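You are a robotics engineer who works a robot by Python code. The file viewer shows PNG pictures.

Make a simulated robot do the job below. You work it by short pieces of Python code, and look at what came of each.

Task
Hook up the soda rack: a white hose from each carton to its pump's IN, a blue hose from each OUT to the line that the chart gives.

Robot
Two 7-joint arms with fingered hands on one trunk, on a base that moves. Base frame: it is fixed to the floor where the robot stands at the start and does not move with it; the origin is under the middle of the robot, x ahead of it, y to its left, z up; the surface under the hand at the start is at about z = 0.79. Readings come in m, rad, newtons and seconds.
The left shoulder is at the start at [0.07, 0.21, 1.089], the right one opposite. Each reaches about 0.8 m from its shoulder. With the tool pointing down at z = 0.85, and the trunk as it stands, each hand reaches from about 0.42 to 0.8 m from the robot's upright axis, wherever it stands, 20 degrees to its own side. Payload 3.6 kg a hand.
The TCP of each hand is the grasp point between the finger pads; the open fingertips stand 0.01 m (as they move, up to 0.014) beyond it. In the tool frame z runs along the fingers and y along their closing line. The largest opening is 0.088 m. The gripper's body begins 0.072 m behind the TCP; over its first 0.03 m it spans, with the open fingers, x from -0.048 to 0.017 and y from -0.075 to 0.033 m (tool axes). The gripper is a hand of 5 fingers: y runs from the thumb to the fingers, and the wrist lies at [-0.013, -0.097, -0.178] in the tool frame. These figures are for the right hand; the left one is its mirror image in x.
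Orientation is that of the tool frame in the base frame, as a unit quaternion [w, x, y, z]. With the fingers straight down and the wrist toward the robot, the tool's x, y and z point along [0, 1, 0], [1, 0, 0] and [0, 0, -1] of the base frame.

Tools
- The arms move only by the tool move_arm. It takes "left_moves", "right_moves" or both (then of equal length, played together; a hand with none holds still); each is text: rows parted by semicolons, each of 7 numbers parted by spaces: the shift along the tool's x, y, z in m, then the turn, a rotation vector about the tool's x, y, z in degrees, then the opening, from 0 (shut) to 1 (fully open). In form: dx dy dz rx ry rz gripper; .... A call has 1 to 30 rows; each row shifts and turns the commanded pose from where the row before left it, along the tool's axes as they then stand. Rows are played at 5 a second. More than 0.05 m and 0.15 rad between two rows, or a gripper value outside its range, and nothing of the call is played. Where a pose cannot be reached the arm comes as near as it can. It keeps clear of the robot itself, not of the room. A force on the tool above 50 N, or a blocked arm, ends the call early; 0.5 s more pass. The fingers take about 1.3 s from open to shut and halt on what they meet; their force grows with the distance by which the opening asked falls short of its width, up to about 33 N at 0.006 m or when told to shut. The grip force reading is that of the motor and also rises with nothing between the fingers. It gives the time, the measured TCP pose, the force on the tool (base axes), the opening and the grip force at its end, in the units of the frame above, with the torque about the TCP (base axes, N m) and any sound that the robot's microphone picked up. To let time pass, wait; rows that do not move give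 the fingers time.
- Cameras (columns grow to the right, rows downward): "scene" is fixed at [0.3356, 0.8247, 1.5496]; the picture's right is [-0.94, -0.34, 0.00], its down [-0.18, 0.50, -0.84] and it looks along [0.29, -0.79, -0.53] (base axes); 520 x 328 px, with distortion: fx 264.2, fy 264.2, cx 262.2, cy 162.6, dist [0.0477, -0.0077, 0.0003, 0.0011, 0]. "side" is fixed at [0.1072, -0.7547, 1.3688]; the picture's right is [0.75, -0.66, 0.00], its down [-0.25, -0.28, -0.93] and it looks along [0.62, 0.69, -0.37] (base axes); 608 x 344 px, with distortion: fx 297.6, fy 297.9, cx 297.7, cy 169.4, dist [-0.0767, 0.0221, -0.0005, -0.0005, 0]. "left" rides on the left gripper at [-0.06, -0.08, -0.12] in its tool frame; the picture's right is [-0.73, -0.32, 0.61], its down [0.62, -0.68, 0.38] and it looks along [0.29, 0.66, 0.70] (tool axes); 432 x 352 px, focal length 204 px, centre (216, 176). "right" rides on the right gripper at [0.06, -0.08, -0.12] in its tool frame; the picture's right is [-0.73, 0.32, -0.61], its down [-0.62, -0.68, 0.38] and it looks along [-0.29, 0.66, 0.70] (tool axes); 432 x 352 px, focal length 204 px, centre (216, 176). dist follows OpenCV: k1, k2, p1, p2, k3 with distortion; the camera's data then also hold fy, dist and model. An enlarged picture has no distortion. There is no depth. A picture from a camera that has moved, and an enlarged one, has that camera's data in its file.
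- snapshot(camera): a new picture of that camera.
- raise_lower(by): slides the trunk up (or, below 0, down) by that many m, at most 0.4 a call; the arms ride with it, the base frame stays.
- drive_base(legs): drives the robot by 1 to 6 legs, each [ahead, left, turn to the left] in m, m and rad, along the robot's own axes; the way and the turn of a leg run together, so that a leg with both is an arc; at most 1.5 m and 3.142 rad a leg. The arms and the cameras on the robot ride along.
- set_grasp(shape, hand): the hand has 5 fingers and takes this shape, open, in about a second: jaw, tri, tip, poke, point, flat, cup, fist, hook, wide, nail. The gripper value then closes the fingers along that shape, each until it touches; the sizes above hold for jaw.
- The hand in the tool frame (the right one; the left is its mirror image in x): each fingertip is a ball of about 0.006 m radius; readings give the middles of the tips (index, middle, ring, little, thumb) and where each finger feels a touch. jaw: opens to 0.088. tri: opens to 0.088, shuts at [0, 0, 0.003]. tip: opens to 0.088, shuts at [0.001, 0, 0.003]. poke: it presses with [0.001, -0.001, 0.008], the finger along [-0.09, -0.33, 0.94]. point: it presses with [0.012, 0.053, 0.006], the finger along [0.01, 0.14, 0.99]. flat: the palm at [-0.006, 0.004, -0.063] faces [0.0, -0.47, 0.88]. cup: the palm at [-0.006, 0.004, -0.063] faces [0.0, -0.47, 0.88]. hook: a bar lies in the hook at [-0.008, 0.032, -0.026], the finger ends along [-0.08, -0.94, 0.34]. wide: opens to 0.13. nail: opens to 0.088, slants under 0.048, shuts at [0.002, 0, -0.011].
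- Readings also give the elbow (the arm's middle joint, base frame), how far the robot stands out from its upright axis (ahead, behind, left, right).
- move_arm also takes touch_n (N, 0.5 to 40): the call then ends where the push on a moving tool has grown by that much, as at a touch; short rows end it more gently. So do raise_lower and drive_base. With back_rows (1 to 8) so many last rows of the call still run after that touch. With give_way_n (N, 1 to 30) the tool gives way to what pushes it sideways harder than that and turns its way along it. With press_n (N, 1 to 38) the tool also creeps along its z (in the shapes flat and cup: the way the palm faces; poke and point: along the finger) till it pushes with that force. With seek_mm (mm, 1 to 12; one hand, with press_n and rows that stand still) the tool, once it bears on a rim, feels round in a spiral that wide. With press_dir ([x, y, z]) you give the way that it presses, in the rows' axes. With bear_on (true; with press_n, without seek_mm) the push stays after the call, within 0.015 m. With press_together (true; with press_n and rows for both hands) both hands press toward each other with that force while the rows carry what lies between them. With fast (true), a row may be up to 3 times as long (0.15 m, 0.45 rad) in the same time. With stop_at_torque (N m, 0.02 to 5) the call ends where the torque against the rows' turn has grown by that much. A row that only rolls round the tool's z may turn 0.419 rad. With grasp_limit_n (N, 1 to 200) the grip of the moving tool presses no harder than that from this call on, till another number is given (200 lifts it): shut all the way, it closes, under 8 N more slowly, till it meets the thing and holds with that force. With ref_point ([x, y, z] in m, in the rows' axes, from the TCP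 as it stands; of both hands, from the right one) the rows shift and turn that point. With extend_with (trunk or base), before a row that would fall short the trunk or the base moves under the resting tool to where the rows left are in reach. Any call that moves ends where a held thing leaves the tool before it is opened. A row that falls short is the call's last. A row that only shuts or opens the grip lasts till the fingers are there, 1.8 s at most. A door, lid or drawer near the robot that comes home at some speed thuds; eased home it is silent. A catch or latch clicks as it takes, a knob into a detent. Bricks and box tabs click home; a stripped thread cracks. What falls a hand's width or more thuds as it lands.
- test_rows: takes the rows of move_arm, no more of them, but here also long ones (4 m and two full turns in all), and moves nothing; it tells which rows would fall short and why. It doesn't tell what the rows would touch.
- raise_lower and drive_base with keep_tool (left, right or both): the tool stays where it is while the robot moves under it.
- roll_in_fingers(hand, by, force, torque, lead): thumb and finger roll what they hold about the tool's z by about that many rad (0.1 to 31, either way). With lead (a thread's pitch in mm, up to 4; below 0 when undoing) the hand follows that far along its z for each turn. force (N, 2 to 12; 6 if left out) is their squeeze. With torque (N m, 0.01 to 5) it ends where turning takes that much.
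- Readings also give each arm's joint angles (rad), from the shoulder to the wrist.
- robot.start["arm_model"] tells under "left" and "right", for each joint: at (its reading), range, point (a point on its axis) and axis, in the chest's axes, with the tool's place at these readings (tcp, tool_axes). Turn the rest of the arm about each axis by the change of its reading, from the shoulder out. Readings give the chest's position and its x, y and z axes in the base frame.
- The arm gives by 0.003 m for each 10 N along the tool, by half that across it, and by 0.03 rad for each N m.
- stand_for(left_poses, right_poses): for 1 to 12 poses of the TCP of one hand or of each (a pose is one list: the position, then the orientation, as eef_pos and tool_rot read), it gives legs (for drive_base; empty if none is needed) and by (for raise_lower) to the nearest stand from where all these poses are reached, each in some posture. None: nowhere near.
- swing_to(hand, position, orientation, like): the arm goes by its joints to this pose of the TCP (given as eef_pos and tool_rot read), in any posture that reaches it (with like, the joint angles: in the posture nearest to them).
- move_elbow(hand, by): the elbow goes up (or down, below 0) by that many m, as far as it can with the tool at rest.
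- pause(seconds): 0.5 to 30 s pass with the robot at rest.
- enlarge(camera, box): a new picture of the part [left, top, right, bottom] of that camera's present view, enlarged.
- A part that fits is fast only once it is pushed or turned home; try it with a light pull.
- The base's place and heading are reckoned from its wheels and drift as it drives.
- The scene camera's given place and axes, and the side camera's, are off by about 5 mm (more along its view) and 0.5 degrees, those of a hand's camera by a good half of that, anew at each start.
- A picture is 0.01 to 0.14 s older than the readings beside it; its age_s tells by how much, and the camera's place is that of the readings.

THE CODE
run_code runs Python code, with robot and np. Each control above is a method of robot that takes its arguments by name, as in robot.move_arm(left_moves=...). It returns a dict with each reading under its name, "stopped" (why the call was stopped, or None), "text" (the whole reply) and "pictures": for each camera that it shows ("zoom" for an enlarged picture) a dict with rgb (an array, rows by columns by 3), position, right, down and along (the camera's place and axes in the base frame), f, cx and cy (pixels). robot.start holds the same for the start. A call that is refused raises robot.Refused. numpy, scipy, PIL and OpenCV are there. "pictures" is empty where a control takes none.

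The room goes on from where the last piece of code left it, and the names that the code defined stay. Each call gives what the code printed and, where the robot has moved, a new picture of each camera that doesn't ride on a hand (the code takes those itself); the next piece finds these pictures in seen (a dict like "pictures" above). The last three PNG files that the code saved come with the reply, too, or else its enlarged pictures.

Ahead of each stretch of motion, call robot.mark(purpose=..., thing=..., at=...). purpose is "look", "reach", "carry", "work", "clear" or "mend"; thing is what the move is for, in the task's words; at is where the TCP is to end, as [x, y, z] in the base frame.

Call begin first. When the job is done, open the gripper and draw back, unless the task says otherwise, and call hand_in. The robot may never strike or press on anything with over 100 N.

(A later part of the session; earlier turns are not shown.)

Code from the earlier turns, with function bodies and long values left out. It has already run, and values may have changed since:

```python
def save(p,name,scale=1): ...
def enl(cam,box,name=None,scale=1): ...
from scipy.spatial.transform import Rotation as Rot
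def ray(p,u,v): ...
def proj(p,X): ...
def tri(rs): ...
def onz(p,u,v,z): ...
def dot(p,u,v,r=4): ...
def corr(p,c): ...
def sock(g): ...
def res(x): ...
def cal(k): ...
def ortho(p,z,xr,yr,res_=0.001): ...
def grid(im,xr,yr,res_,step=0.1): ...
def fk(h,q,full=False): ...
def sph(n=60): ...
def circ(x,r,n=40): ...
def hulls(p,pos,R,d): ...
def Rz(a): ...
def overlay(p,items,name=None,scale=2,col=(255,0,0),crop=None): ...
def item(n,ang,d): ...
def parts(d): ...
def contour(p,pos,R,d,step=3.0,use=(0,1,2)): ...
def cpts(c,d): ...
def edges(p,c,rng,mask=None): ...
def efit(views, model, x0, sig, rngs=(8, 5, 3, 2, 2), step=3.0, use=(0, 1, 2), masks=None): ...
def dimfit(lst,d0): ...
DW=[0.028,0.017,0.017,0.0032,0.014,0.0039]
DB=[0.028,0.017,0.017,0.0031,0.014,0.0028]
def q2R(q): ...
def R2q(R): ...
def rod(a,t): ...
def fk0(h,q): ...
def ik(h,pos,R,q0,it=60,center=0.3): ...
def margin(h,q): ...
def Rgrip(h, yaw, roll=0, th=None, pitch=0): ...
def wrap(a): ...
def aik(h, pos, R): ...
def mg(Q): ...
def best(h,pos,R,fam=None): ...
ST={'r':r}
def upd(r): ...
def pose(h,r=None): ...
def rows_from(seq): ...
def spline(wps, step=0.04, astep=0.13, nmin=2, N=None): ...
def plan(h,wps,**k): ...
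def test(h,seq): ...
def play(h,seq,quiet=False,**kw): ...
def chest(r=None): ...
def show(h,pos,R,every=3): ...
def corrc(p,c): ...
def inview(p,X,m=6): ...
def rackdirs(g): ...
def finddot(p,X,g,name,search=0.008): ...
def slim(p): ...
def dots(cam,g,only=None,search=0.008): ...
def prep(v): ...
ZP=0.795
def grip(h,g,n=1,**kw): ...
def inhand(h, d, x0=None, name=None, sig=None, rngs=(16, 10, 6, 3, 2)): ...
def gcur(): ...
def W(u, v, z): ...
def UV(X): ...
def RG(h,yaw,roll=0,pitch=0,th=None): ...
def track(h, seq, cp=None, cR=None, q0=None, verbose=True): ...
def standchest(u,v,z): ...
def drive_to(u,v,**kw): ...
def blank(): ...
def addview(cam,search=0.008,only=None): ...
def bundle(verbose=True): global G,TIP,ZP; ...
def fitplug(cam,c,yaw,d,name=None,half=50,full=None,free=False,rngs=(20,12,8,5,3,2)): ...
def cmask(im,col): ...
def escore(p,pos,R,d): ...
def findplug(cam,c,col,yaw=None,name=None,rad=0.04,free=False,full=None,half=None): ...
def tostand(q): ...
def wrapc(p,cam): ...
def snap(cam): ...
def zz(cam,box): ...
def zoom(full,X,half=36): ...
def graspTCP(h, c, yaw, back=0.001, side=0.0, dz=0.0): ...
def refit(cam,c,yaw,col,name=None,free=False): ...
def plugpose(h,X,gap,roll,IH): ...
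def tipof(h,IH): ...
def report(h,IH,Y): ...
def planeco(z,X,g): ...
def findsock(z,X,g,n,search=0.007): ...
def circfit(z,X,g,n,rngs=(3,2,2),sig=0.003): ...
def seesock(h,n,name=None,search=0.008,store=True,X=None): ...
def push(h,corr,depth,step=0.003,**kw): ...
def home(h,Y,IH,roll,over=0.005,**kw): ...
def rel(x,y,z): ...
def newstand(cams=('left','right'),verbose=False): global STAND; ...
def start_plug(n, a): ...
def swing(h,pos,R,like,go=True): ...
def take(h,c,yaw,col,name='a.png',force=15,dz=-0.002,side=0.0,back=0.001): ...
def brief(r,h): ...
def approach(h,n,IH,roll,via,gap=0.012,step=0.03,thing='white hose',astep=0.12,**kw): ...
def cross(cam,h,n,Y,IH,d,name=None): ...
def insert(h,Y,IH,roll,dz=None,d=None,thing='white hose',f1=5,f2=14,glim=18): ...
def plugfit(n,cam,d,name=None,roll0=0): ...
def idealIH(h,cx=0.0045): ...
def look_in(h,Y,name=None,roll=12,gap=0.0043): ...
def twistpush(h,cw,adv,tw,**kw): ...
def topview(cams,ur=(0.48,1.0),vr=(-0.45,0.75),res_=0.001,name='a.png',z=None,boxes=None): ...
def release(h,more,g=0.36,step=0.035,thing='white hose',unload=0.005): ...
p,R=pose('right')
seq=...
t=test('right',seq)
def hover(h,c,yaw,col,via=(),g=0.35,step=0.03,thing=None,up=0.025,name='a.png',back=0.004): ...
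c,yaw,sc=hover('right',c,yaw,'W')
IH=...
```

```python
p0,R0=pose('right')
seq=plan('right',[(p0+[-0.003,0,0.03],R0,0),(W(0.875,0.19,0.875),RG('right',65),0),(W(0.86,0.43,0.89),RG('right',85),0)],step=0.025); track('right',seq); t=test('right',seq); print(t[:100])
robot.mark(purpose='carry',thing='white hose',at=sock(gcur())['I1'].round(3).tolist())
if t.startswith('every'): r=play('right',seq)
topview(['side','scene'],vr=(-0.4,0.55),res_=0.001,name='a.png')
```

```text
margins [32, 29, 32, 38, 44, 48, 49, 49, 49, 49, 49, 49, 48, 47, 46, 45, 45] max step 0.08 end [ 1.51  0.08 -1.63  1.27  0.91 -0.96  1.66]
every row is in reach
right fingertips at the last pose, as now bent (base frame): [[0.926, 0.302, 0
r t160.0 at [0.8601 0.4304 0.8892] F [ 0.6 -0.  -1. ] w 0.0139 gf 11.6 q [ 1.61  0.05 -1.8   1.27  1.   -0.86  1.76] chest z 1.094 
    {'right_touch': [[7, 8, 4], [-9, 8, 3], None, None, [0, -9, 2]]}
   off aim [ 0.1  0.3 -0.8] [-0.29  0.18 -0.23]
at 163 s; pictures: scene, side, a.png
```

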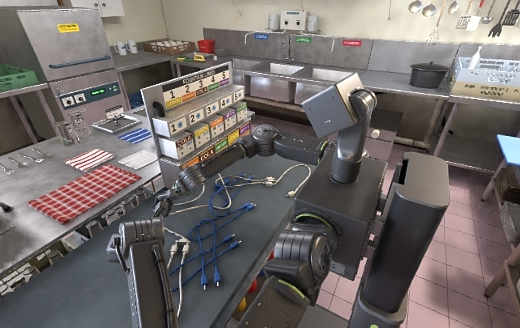

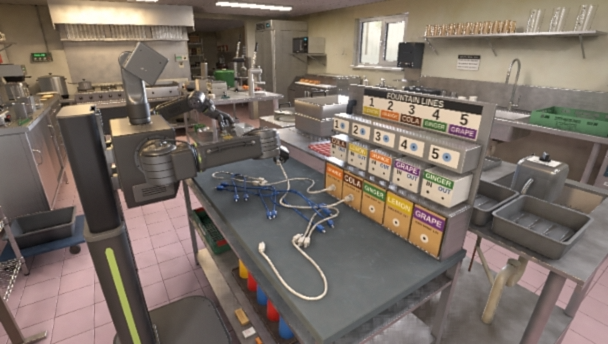

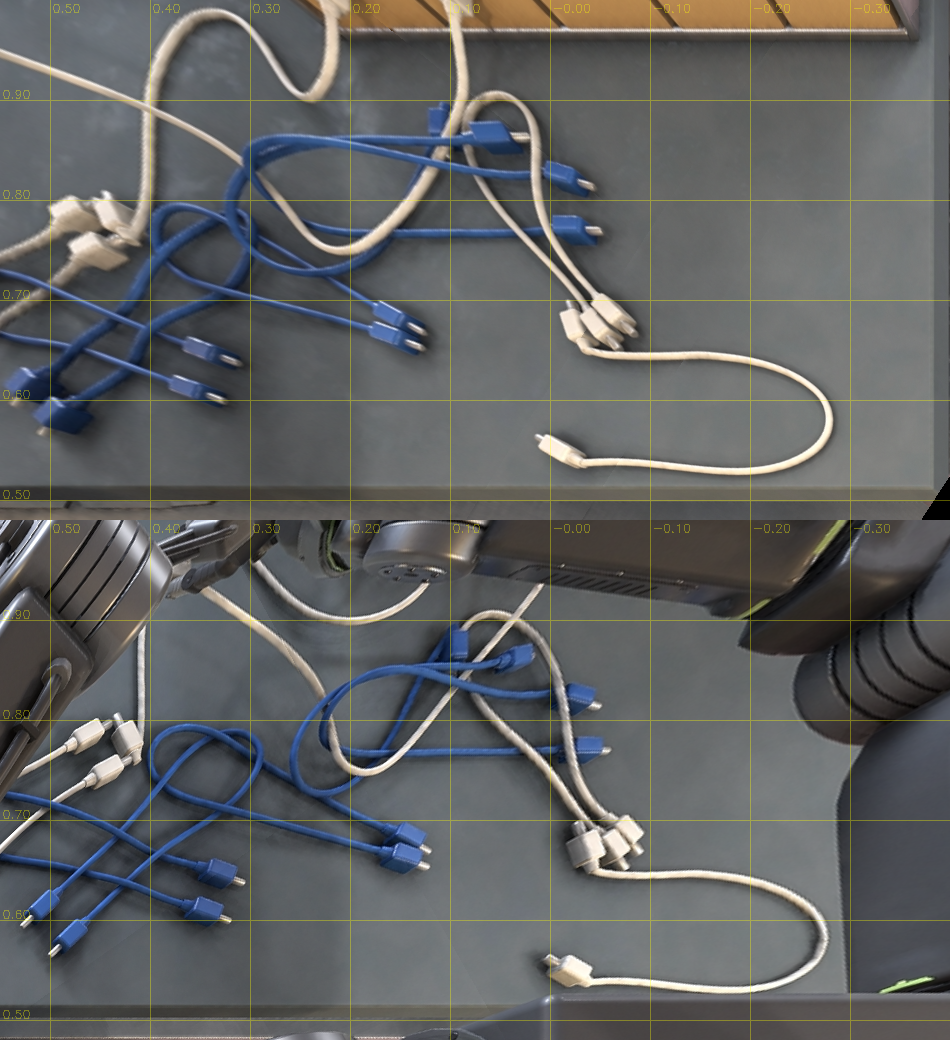

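```python
IH=inhand('right',DW,x0=IH)
def fam(h,pos,R,cp,cR):
    Q,E=aik(h,cR.T@(pos-cp),cR.T@R)
    if len(Q)==0: return -9
    m=mg(Q); k=(Q[:,5]<0)&(Q[:,1]>0.12)&(Q[:,0]>0.3)&(Q[:,2]<0.3); return float(m[k].max()) if k.any() else -5
def options(h,n,IH,stands,rolls=(0,10,20,30)):
    X=sock(gcur())[n]
    for (u,v,z) in stands:
        cp,cR=standchest(u,v,z); print((u,v,z),{ro:[round(fam(h,*plugpose(h,X,g_,ro,IH),cp,cR),2) for g_ in(0.03,-0.022)] for ro in rolls})
options('right','I1',IH,[(0.245,v,z) for v in(0.295,0.36) for z in(1.094,1.15,1.2,1.25)])
```

```text
in hand: c [ 4.7  1.4 -6.2] rot [ 6.  -3.8 -2.4] sd [0.1 0.  0.6] [1.5 0.7 0.5] e 0.34
(0.245, 0.295, 1.094) {0: [-5, -9], 10: [-0.15, -5], 20: [0.11, -5], 30: [0.23, 0.01]}
(0.245, 0.295, 1.15) {0: [-5, -9], 10: [-0.09, -5], 20: [0.18, -5], 30: [0.27, 0.14]}
(0.245, 0.295, 1.2) {0: [-5, -9], 10: [-0.03, -5], 20: [0.22, -5], 30: [0.29, 0.22]}
(0.245, 0.295, 1.25) {0: [-5, -9], 10: [-0.05, -9], 20: [0.25, -5], 30: [0.31, 0.21]}
(0.245, 0.36, 1.094) {0: [-0.07, -5], 10: [0.11, -0.06], 20: [0.18, 0.14], 30: [0.24, 0.21]}
(0.245, 0.36, 1.15) {0: [-0.02, -5], 10: [0.13, 0.02], 20: [0.21, 0.21], 30: [0.28, 0.28]}
(0.245, 0.36, 1.2) {0: [0.02, -5], 10: [0.15, 0.06], 20: [0.23, 0.25], 30: [0.31, 0.31]}
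(0.245, 0.36, 1.25) {0: [0.03, -5], 10: [0.19, 0.01], 20: [0.28, 0.25], 30: [0.36, 0.28]}
at 166 s; pictures: 583_zoom.png
```

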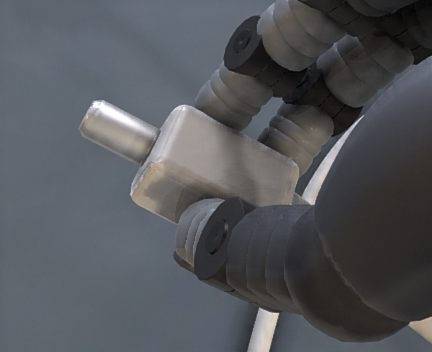

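```python
r=upd(robot.raise_lower(by=0.11)); brief(r,'right'); ROLL=35
r=approach('right','I1',IH,ROLL,[(W(0.885,0.29,1.02),RG('right',45,18),0)])
IH=inhand('right',DW,x0=IH,name='a.png'); Y=seesock('right','I1'); report('right',IH,Y); dz=cross('scene','right','I1',Y,IH,DW,'b.png'); dz2=cross('side','right','I1',Y,IH,DW,'c.png')
```

```text
r t170.7 at [0.8595 0.4317 0.9959] F [ 0.1  0.4 -0.8] w 0.0132 gf 11.4 q [ 1.62  0.05 -1.81  1.27  1.   -0.86  1.77] chest z 1.203 
    {'right_touch': [[8, 8, 3], [-7, 8, 3], None, None, [1, -9, 2]]}
margins [46, 47, 51, 50, 47, 44, 41, 39, 37, 36, 34, 33, 33, 33, 33] max step 0.1 end [ 1.8   0.26 -2.15  1.07  1.65 -1.08  2.57]
r t174.2 at [0.9374 0.1712 0.9919] F [ 0.3 -0.4 -0.2] w 0.0132 gf 10.8 q [ 1.7   0.32 -1.92  1.08  1.45 -1.22  2.57] chest z 1.201 
    {'right_touch': [[8, 8, 4], [-8, 7, 3], None, None, [1, -9, 2]]}
   off aim [ 0.5 -0.6  3.4] [ 0.04 -0.11 -0.1 ]
in hand: c [ 5.6  1.8 -4.6] rot [ 6.2 -5.6 -5.2] sd [0.1 0.  0.6] [1.7 0.7 0.6] e 0.3
I1 ncc 0.93 off prior [ 0.2  0.2 -0.2] depth corr 0.2 sd 0.7 w 0.97
tip-socket [-10.7  -2.7   5.2] axis deg [-3.4  0.1]
cross scene shift [ 0.9 -0.1] -> [-0.  -0.  -0.9] ncc 0.97
cross: socket not seen 0.54
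at 174 s; pictures: scene, side, a.png, b.png, c.png
```

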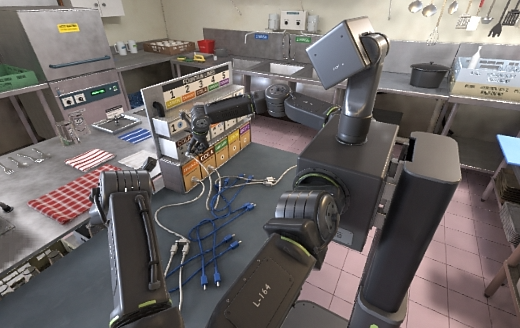

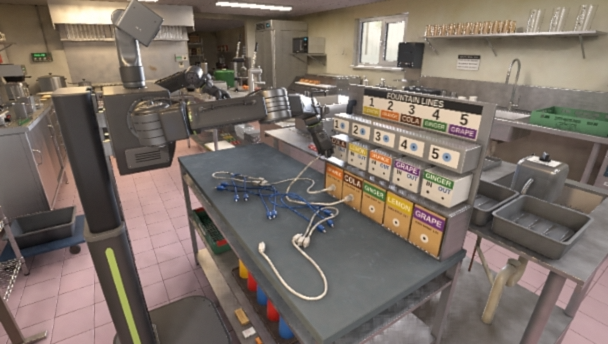

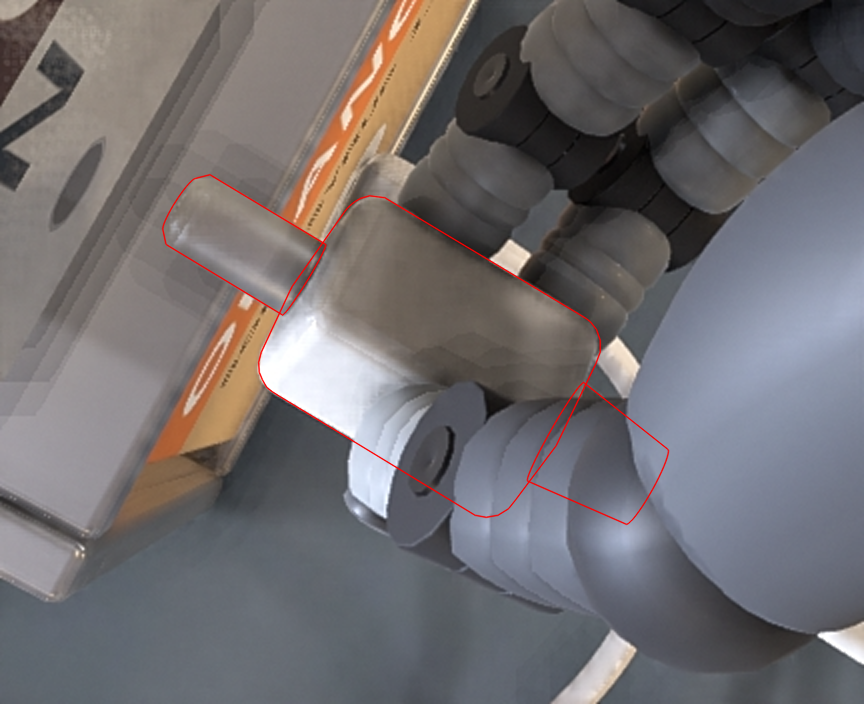

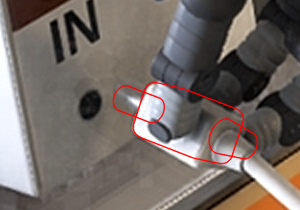

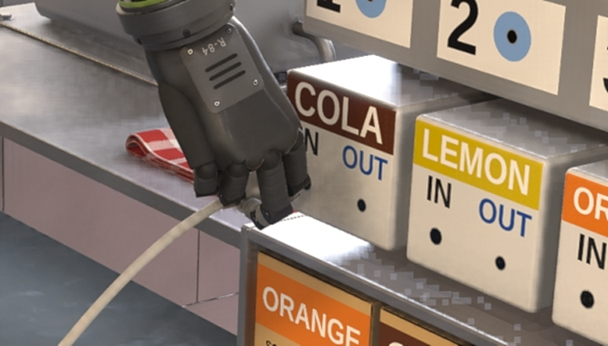

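```python
def fb(r,h):
    A=Rz(-gcur()[2]); return 'F %s T %s gf %s heard %s %s'%((A@np.array(r.get(h+'_mean force',r[h+'_contact_force']))).round(1),(A@np.array(r[h+'_wrist_torque'])).round(2),r[h+'_grip_force'],r.get('heard'),(r['stopped'] or '')[:50])
def insert(h,Y,IH,roll,dz=None,col='W',f1=6,glim=20,tw=1):
    d=DW if col=='W' else DB; p,R=pose(h); n,l=rackdirs(gcur())
    if dz is not None: IH=(IH[0]+R.T@dz,IH[1])
    robot.mark(purpose='work',thing='white hose' if col=='W' else 'blue hose',at=plugpose(h,Y,-0.014,roll,IH)[0].round(3).tolist())
    gap=(Y-tipof(h,IH)[0])@n; gs=[max(0.005,gap*0.65),0.004,0.002,0.0,-0.002,-0.005]
    seq=[(p,R,0)]+[(*plugpose(h,Y,g_,roll,IH),0) for g_ in gs]
    if Rot.from_matrix(R.T@seq[1][1]).magnitude()>0.1: seq=spline(seq[:2],astep=0.08)+seq[2:]
    seq2=[seq[-1]]+[(*plugpose(h,Y,-0.001*a,roll+t*tw,IH),0) for a,t in zip([8,11,13.5,15.5,17,18,19,20,20.5,20.5],[0,0,2,6,10,6,2,-2,0,0])]
    t=test(h,seq+seq2[1:])
    if not t.startswith('every'): print(t[:400]); return False,IH
    r=play(h,seq,quiet=True,touch_n=f1,grasp_limit_n=glim); e=report(h,IH,Y); print('  ',fb(r,h))
    if r['stopped'] or r[h+'_contact_force']@n<-5.5: print('not in'); save(zoom(snap(h),Y,45),'a.png',1.5); return False,IH
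    r=play(h,seq2,quiet=True); print('  ',fb(r,h),'t',r['time_s']); ok='snap' in str(r.get('heard'))
    I2=inhand(h,d,x0=IH,name='a.png' if not ok else None,sig=[.003,.003,.001,.05,.05,.05],rngs=(24,14,10,6,3,2)); report(h,I2,Y)
    return ok,I2
ok,IH=insert('right',Y,IH,ROLL,dz); print(ok); save(zoom(snap('scene'),Y,16),'b.png')
```

```text
tip-socket [ 4.  -1.4 -1.8] axis deg [-0.2 -0.1]
   F [-4.7 -1.2 -0.9] T [-0.01  0.03 -0.03] gf 20.3 heard None 
   F [-17.5  -2.1   0.3] T [ 0.01  0.1  -0.07] gf 19.2 heard None  t 178.4
in hand: c [ 7.6  1.6 -5. ] rot [ 6.9 -6.  -4.1] sd [0.1 0.1 0.9] [2.4 1.  0.9] e 0.3
tip-socket [18.  -0.9 -0.6] axis deg [0.5 0.5]
False
at 178 s; pictures: scene, side, a.png, b.png
```

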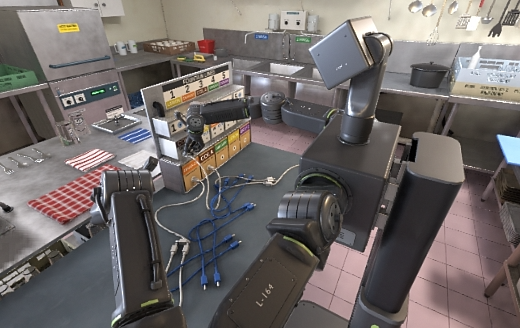

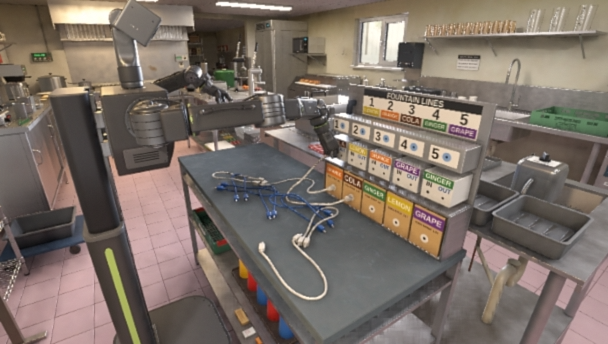

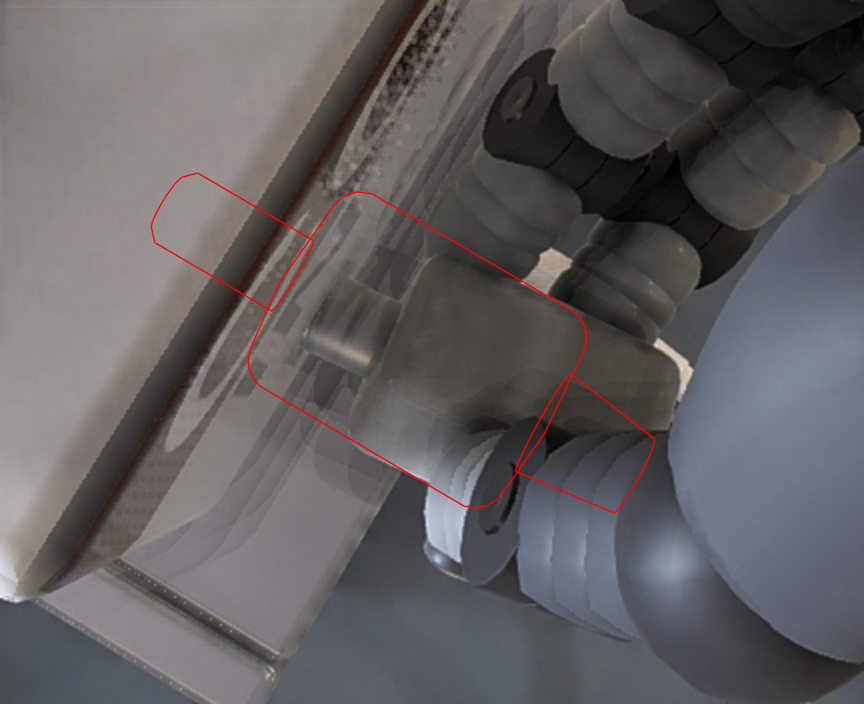

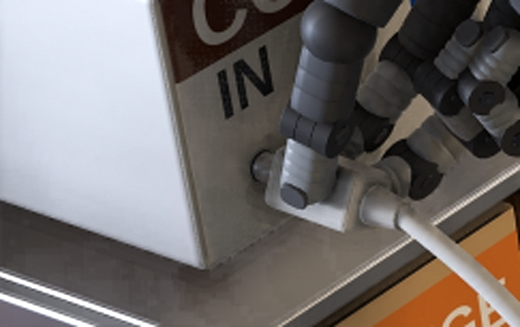

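```python
def wrench(h,Pm):
    r=ST['r']; p,R=pose(h); F=np.array(r.get(h+'_mean force',r[h+'_contact_force'])); M=np.array(r[h+'_wrist_torque'])+np.cross(p-Pm,F); A=Rz(-gcur()[2]); return A@F,A@M
def ease(h,Pm,rot,adv=0.0,lat=(0,0),nrow=3):
    p,R=pose(h); A=Rz(gcur()[2]); seq=[(p,R,0)]
    for k in list(np.arange(1,nrow+1)/nrow)+[1,1]:
        T=Rot.from_rotvec(A@np.radians(rot)*k).as_matrix(); seq.append((Pm+T@(p-Pm)+A@np.r_[adv,lat]*k*0.001,T@R,0))
    r=play(h,seq,quiet=True); F,M=wrench(h,Pm); print('F',F.round(1),'M',M.round(3),'heard',r.get('heard'),[None if t is None else (np.array(t)*1000).round().astype(int).tolist() for t in r.get(h+'_touch',[])]); return r
def depth(h,Y,IH,col='W',name=None):
    # slide the model along the pin for the best match, then fit
    d=DW if col=='W' else DB; p,R=pose(h); z=zoom(snap(h),p+R@IH[0],52); ax=IH[1][:,0]
    s=max((escore(z,p+R@(IH[0]+ax*k),R@IH[1],d),k) for k in np.arange(-0.013,0.0041,0.0005))[1]
    I=inhand(h,d,x0=(IH[0]+ax*s,IH[1]),name=name,sig=[.001,.001,.001,.07,.05,.05],rngs=(10,6,4,3,2)); return I,report(h,I,Y)
n_=rackdirs(gcur())[0]; Pm=Y+n_*0.003; print(wrench('right',Pm))
IH=(IH[0]-IH[1][:,0]*0.002,IH[1]); _=depth('right',Y,IH)
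r=ease('right',Pm,[0,2,-6]); I2,e=depth('right',Y,IH,name='a.png')
```

```text
(array([-17.4768,  -2.138 ,   0.3   ]), array([ 0.0195,  0.0559, -0.1309]))
in hand: c [-3.5  1.9 -6.6] rot [ 5.6 -4.5  0.5] sd [0.1 0.  0.5] [1.7 1.1 0.9] e 0.35
tip-socket [ 6.8  0.9 -0.8] axis deg [5.2 1.8]
F [-16.   -4.8  -0.3] M [ 0.025  0.033 -0.045] heard None [[7, 8, 2], [-8, 9, 3], None, None, [-5, -8, 1]]
in hand: c [-2.6  2.4 -4.8] rot [13.1 -2.2  0.1] sd [0.1 0.1 0.6] [2.8 1.2 1.1] e 0.37
tip-socket [ 7.6 -0.8 -0.2] axis deg [ 0.  -2.7]
at 180 s; pictures: scene, side, a.png
```

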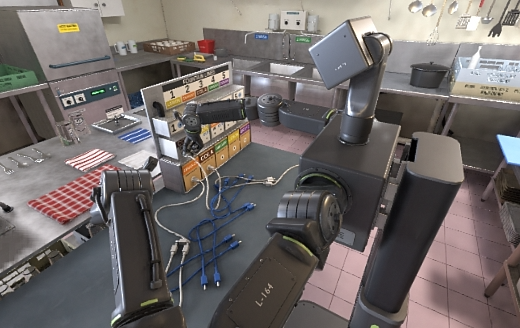

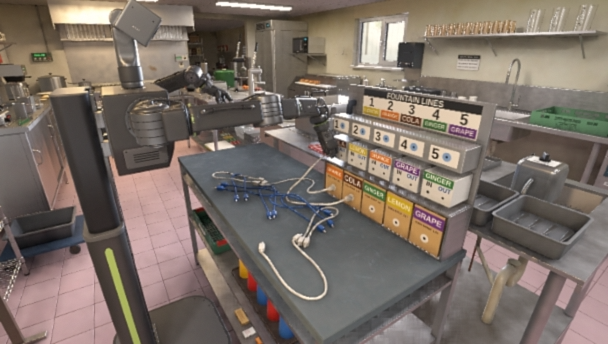

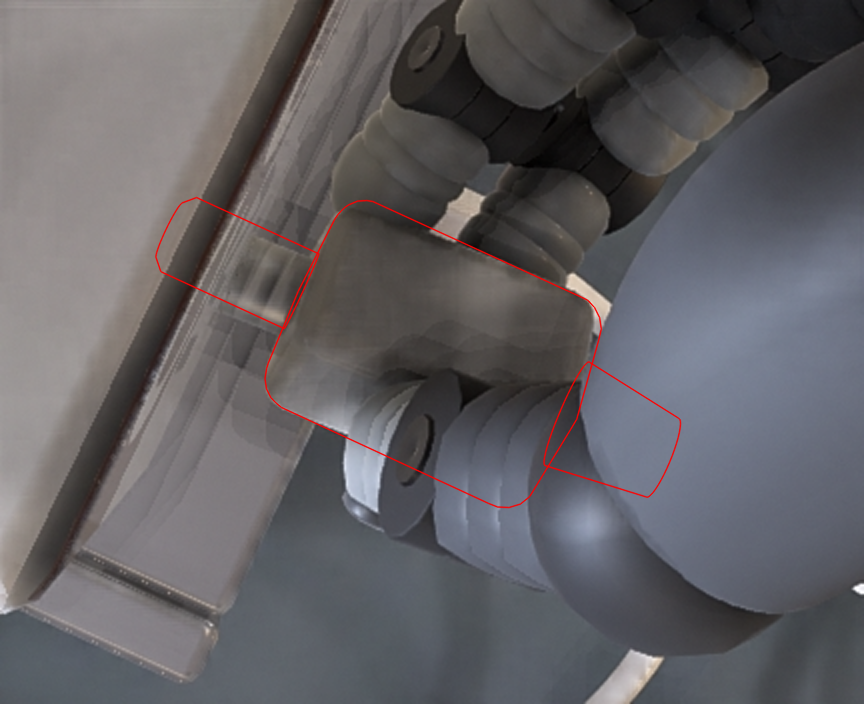

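```python
for i in range(2):
    F,M=wrench('right',Y+n_*0.004)
    r=ease('right',Y+n_*0.004,np.clip(M*np.array([0,45,45]),-4,4),adv=0.0,lat=np.clip(F[1:]*0.35,-2,2),nrow=2); I2,e=depth('right',Y,IH,name='a.png')
    if r.get('heard'): break
```

```text
F [-14.8  -3.8   0.2] M [0.015 0.075 0.014] heard None [[7, 7, 3], [-9, 8, 3], None, None, [-5, -8, 1]]
in hand: c [ 3.7  1.2 -4.5] rot [ 6.7 -5.4  3.9] sd [0.1 0.1 0.8] [3.2 1.  0.9] e 0.28
tip-socket [15.7 -0.2  0.8] axis deg [0.  0.9]
F [-13.2  -1.8  -0.1] M [ 0.021 -0.008 -0.016] heard None [[7, 8, 2], [-9, 10, 3], None, None, [-5, -8, 1]]
in hand: c [-1.2  0.7 -4.1] rot [ 8.8 -2.5  2.2] sd [0.1 0.1 0.8] [3.  1.1 0.9] e 0.32
tip-socket [11.1 -0.9 -1.4] axis deg [ 0.6 -5.8]
at 181 s; pictures: scene, side, a.png
```

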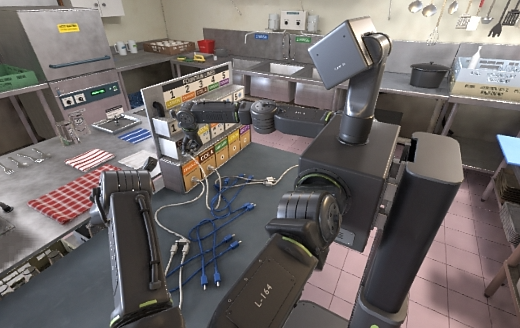

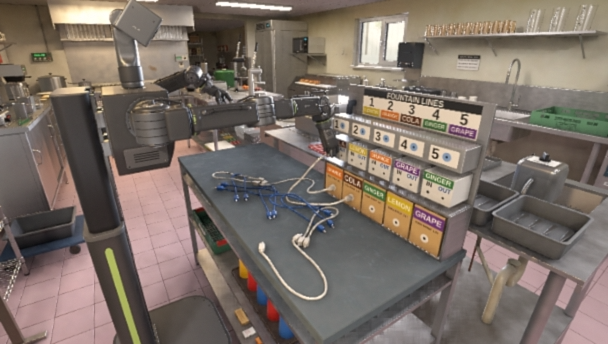

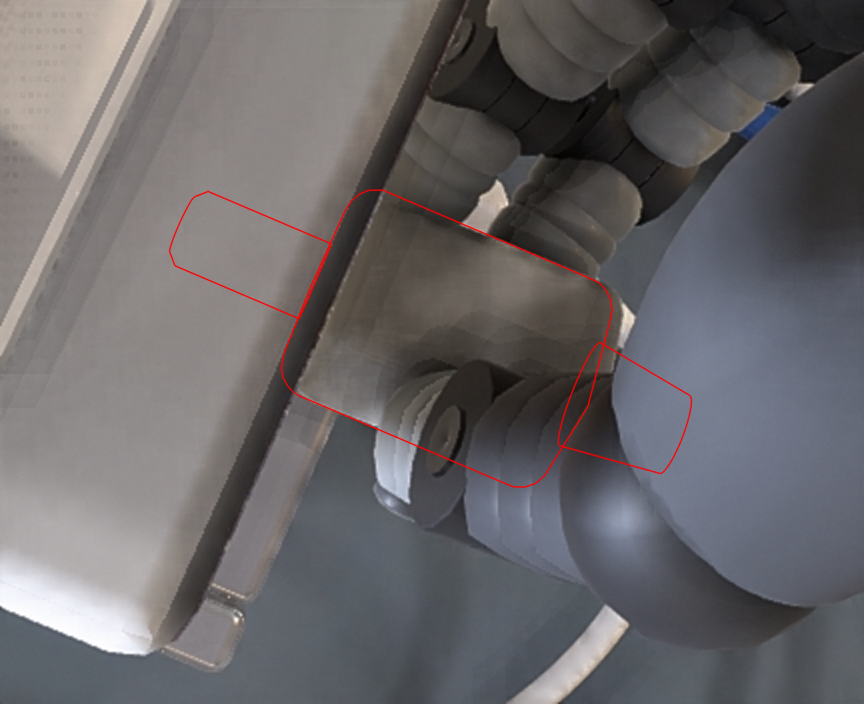

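```python
def cmdpose(h):
    r=ST['r']; p,R=pose(h); F=np.array(r.get(h+'_mean force',r[h+'_contact_force'])); n=rackdirs(gcur())[0]
    return p-n*(F@n)*0.00036*(abs(F@n)>2.5),R
def regrip(h,Y,dep,roll,cx=0.0065,force=30,thing='white hose'):
    R0=Rgrip(h,0).T; IH=(R0@np.array([cx,0,-0.003]),R0); p,R=pose(h); pc,_=cmdpose(h); p1,R1=plugpose(h,Y,-dep,roll,IH)
    robot.mark(purpose='mend',thing=thing,at=p1.round(3).tolist())
    seq=[(pc,R,0),(p,R,0),(p,R,0.31)]+spline([(p,R,0.31),(p1,R1,0.31)],step=0.006,astep=0.07)[1:]; t=test(h,seq)
    if not t.startswith('every'): print(t[:300]); return None
    play(h,seq); grip(h,0.0,grasp_limit_n=force); return IH
def homeseq(h,Y,IH,roll,deps,tws,yws):
    s=1 if h=='right' else -1; out=[]
    for a,t,y in zip(deps,tws,yws):
        p,R=plugpose(h,Y,-0.001*a,roll+t,IH); Rp=R@IH[1]; cen=p+R@IH[0]-Rp[:,0]*0.003; T=rod(Rp[:,2],-s*np.radians(y)); out.append((cen+T@(p-cen),T@R,0))
    return out
IH=regrip('right',Y,0.010,36); I2,e=depth('right',Y,IH,name='a.png')
```

```text
r t184.0 at [0.9531 0.1728 0.9868] F [-0.2  0.7 -0.2] w 0.0278 gf 0.0 q [ 1.63  0.32 -1.84  1.    1.44 -1.14  2.6 ] chest z 1.207 
   off aim [-3.9 -1.3  0.9] [-0.21 -0.05 -0.16]
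r t185.7 at [0.9528 0.1748 0.9862] F [-8.1  0.4 -0.5] w 0.0099 gf 30.6 q [ 1.63  0.32 -1.84  1.    1.45 -1.15  2.6 ] chest z 1.207 
    {'right_touch': [[10, 9, 4], [-7, 9, 5], None, None, [0, -8, 1]]}
   tips [0.0102, 0.0117, 0.0034] [-0.0101, 0.0105, 0.0017] [0.002, -0.0095, 0.001]
in hand: c [ 7.5 -0.3 -3.4] rot [-3.4  1.4  2.8] sd [0.1 0.  0.8] [1.4 1.3 0.9] e 0.36
tip-socket [ 7.   1.6 -0. ] axis deg [2.9 0.3]
at 186 s; pictures: scene, side, a.png
```

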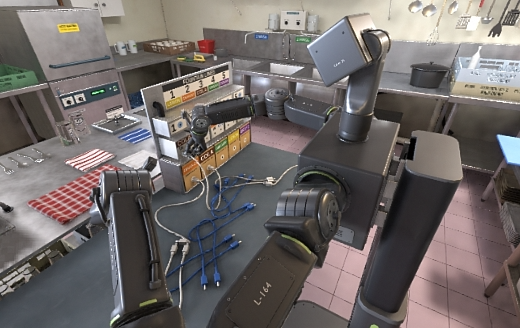

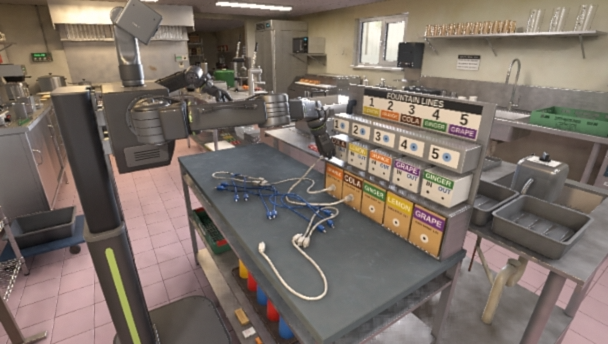

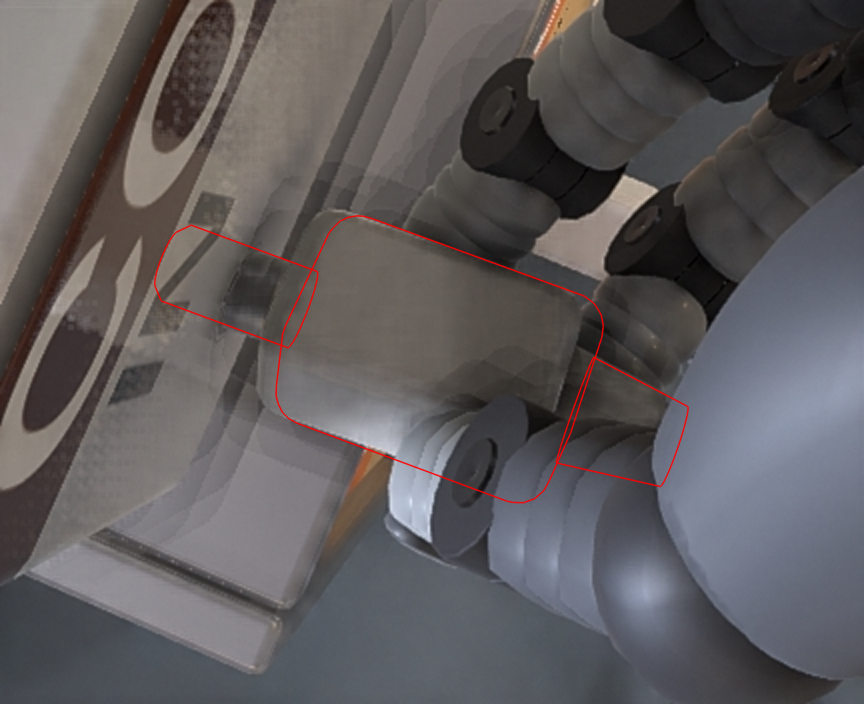

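```python
def seat(h,Y,Ft=18,n=5,dep=0.005):
    n_=rackdirs(gcur())[0]; Pm=Y+n_*dep
    for i in range(n):
        F,M=wrench(h,Pm); adv=np.clip((Ft+F[0])*0.38+1.0,0,4.0)
        r=ease(h,Pm,np.clip(M*np.array([0,40,40]),-4,4),adv=adv,lat=np.clip(F[1:]*0.3,-1.5,1.5),nrow=2)
        if r.get('heard'): return True
    return False
robot.mark(purpose='work',thing='white hose',at=(pose('right')[0]+n_*0.005).round(3).tolist())
print(wrench('right',Y+n_*0.005)); ok=seat('right',Y,n=4); print(ok); save(zoom(snap('right'),Y,45),'a.png',1.5); save(zoom(snap('scene'),Y,16),'b.png')
```

```text
(array([-1.0016, -0.1313, -0.17  ]), array([ 0.0213,  0.0554, -0.1372]))
F [-11.6   0.   -0.9] M [-0.005 -0.069 -0.086] heard None [[7, 11, 4], [-8, 9, 4], None, None, [0, -5, 1]]
F [-15.3  -1.3  -0.5] M [ 0.043  0.157 -0.079] heard snap [[11, 10, 4], [-7, 10, 4], None, None, [0, -6, 2]]
True
at 188 s; pictures: scene, side, a.png, b.png
```

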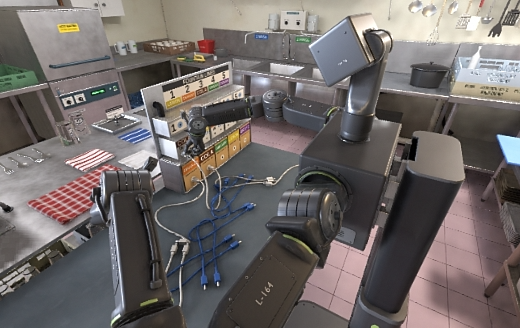

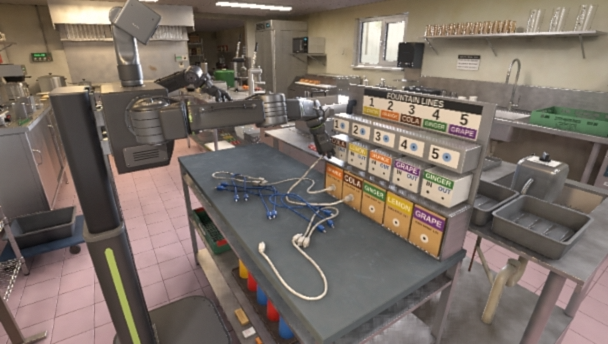

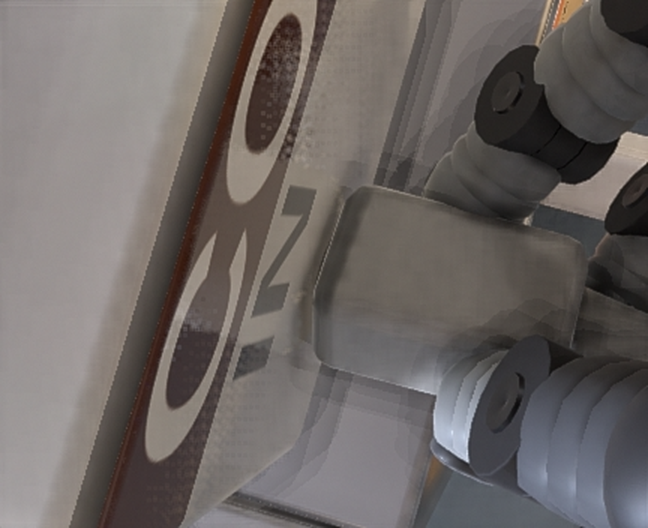

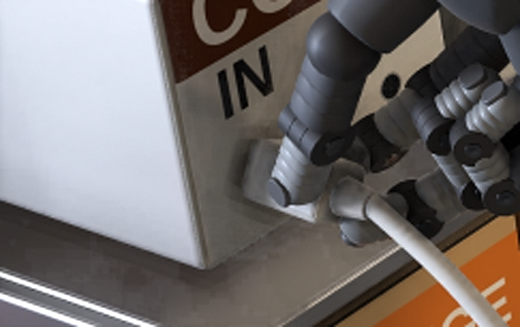

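```python
def release(h,more,g=0.36,step=0.035,thing='white hose',up=0.035):
    p,R=pose(h); pc,_=cmdpose(h); n,l=rackdirs(gcur()); robot.mark(purpose='clear',thing=thing,at=np.round(more[-1][0],3).tolist())
    d=-R[:,2]*0.8-n*0.2; d/=np.linalg.norm(d); p1=p-n*0.001
    seq=[(pc,R,0),(p1,R,0),(p1,R,g)]+spline([(p1,R,g),(p1+d*up,R,g)]+list(more),step=step)[1:]
    track(h,seq); t=test(h,seq)
    if not t.startswith('every'): print(t[:300]); return None
    return play(h,seq)
r=release('right',[(W(0.85,0.12,1.06),RG('right',25,15),0.36),(W(0.72,-0.02,1.04),RG('right',75),0.36)])
save(zz('side',[215,150,385,290]),'a.png',2); save(zz('scene',[160,150,300,270]),'b.png',2); save(snap('right'),'c.png',2)
```

```text
margins [27, 27, 23, 17, 18, 24, 31, 31, 29, 31, 31, 30, 35, 32, 36, 29, 11, 11] max step 0.23 end [ 2.39  1.54 -2.45  2.15  1.24 -0.78  1.16]
r t193.0 at [ 0.7184 -0.0228  1.0373] F [-0.5  0.1 -1. ] w 0.0312 gf 0.1 q [ 2.12  1.58 -2.16  2.17  1.24 -0.79  1.14] chest z 1.2 
   off aim [-2.  -2.6 -2.7] [ 0.37 -0.6   0.23]
at 193 s; pictures: scene, side, a.png, b.png, c.png
```

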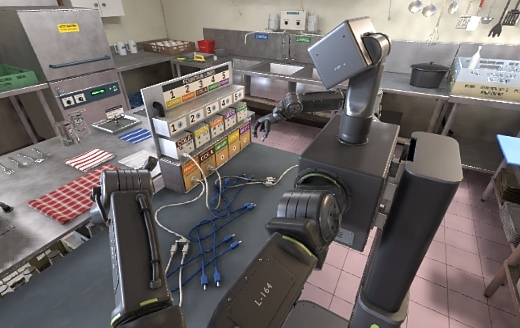

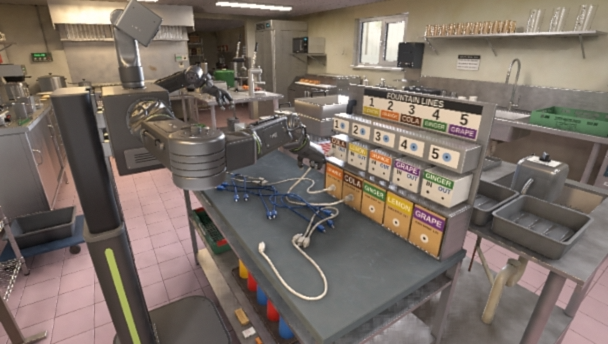

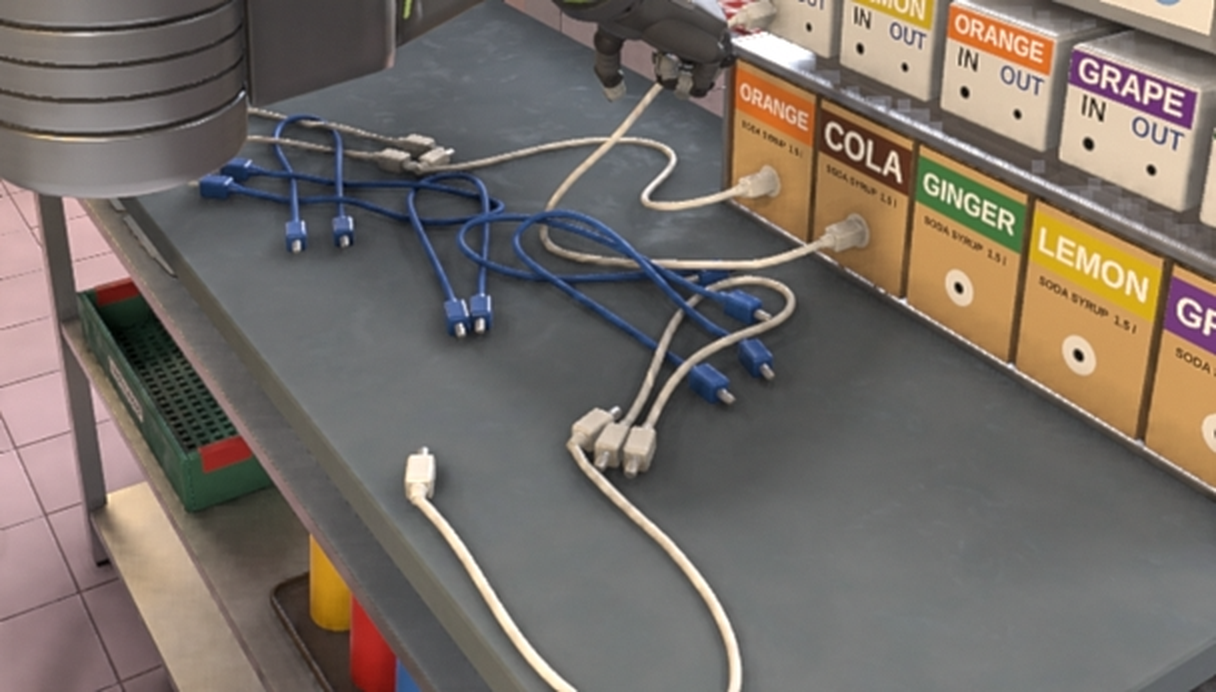

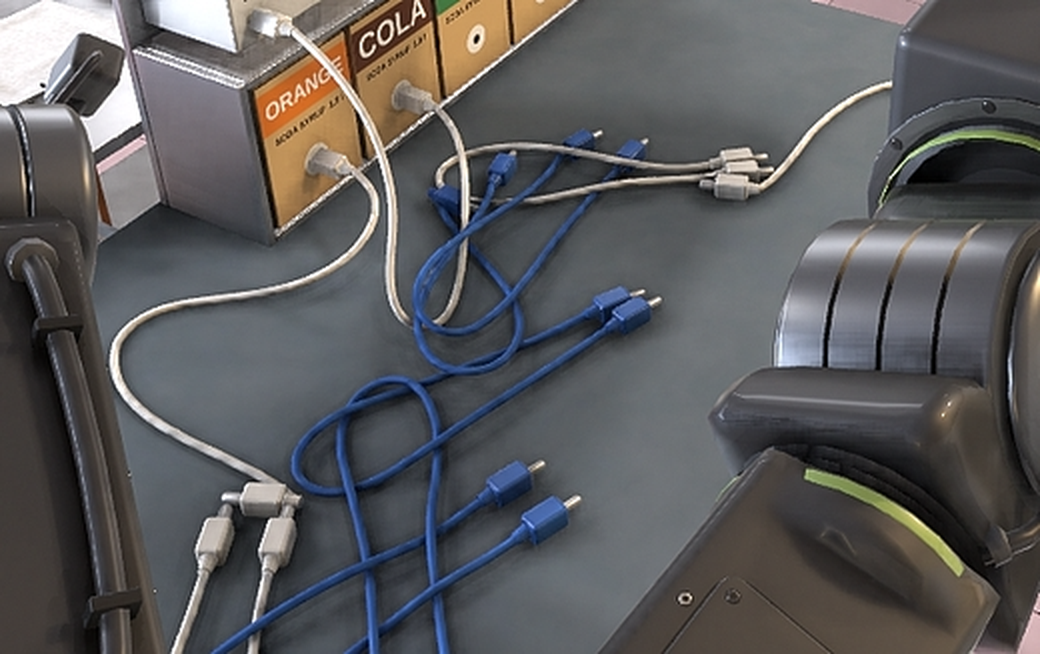

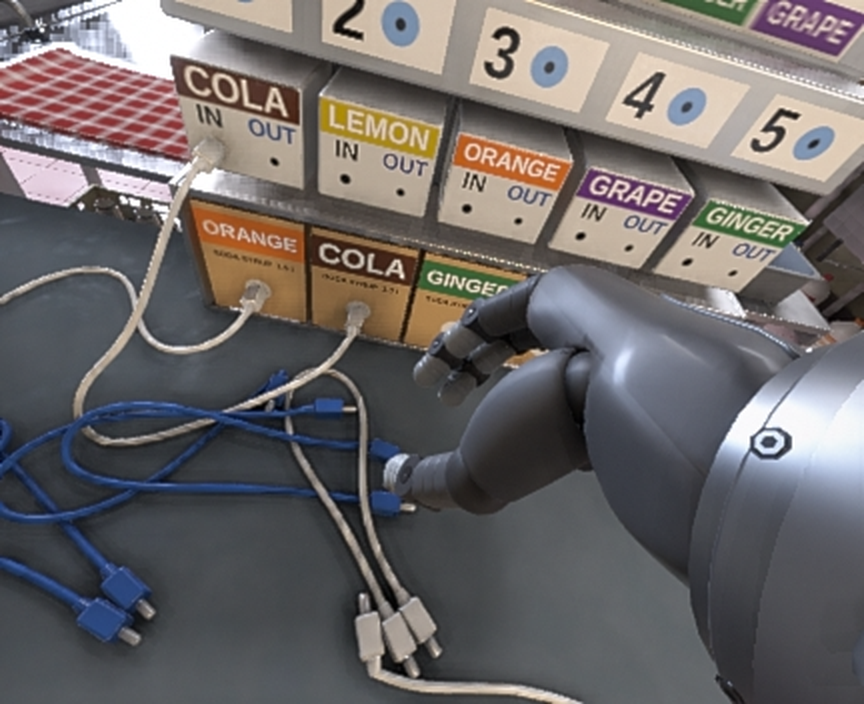

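```python
save(zz('right',[0,170,125,275]),'a.png',2); save(zz('right',[110,170,230,280]),'b.png',2); topview(['right','side'],ur=(0.52,0.98),vr=(-0.33,0.52),res_=0.0008,name='c.png')
```

```text
at 193 s; pictures: a.png, b.png, c.png
```

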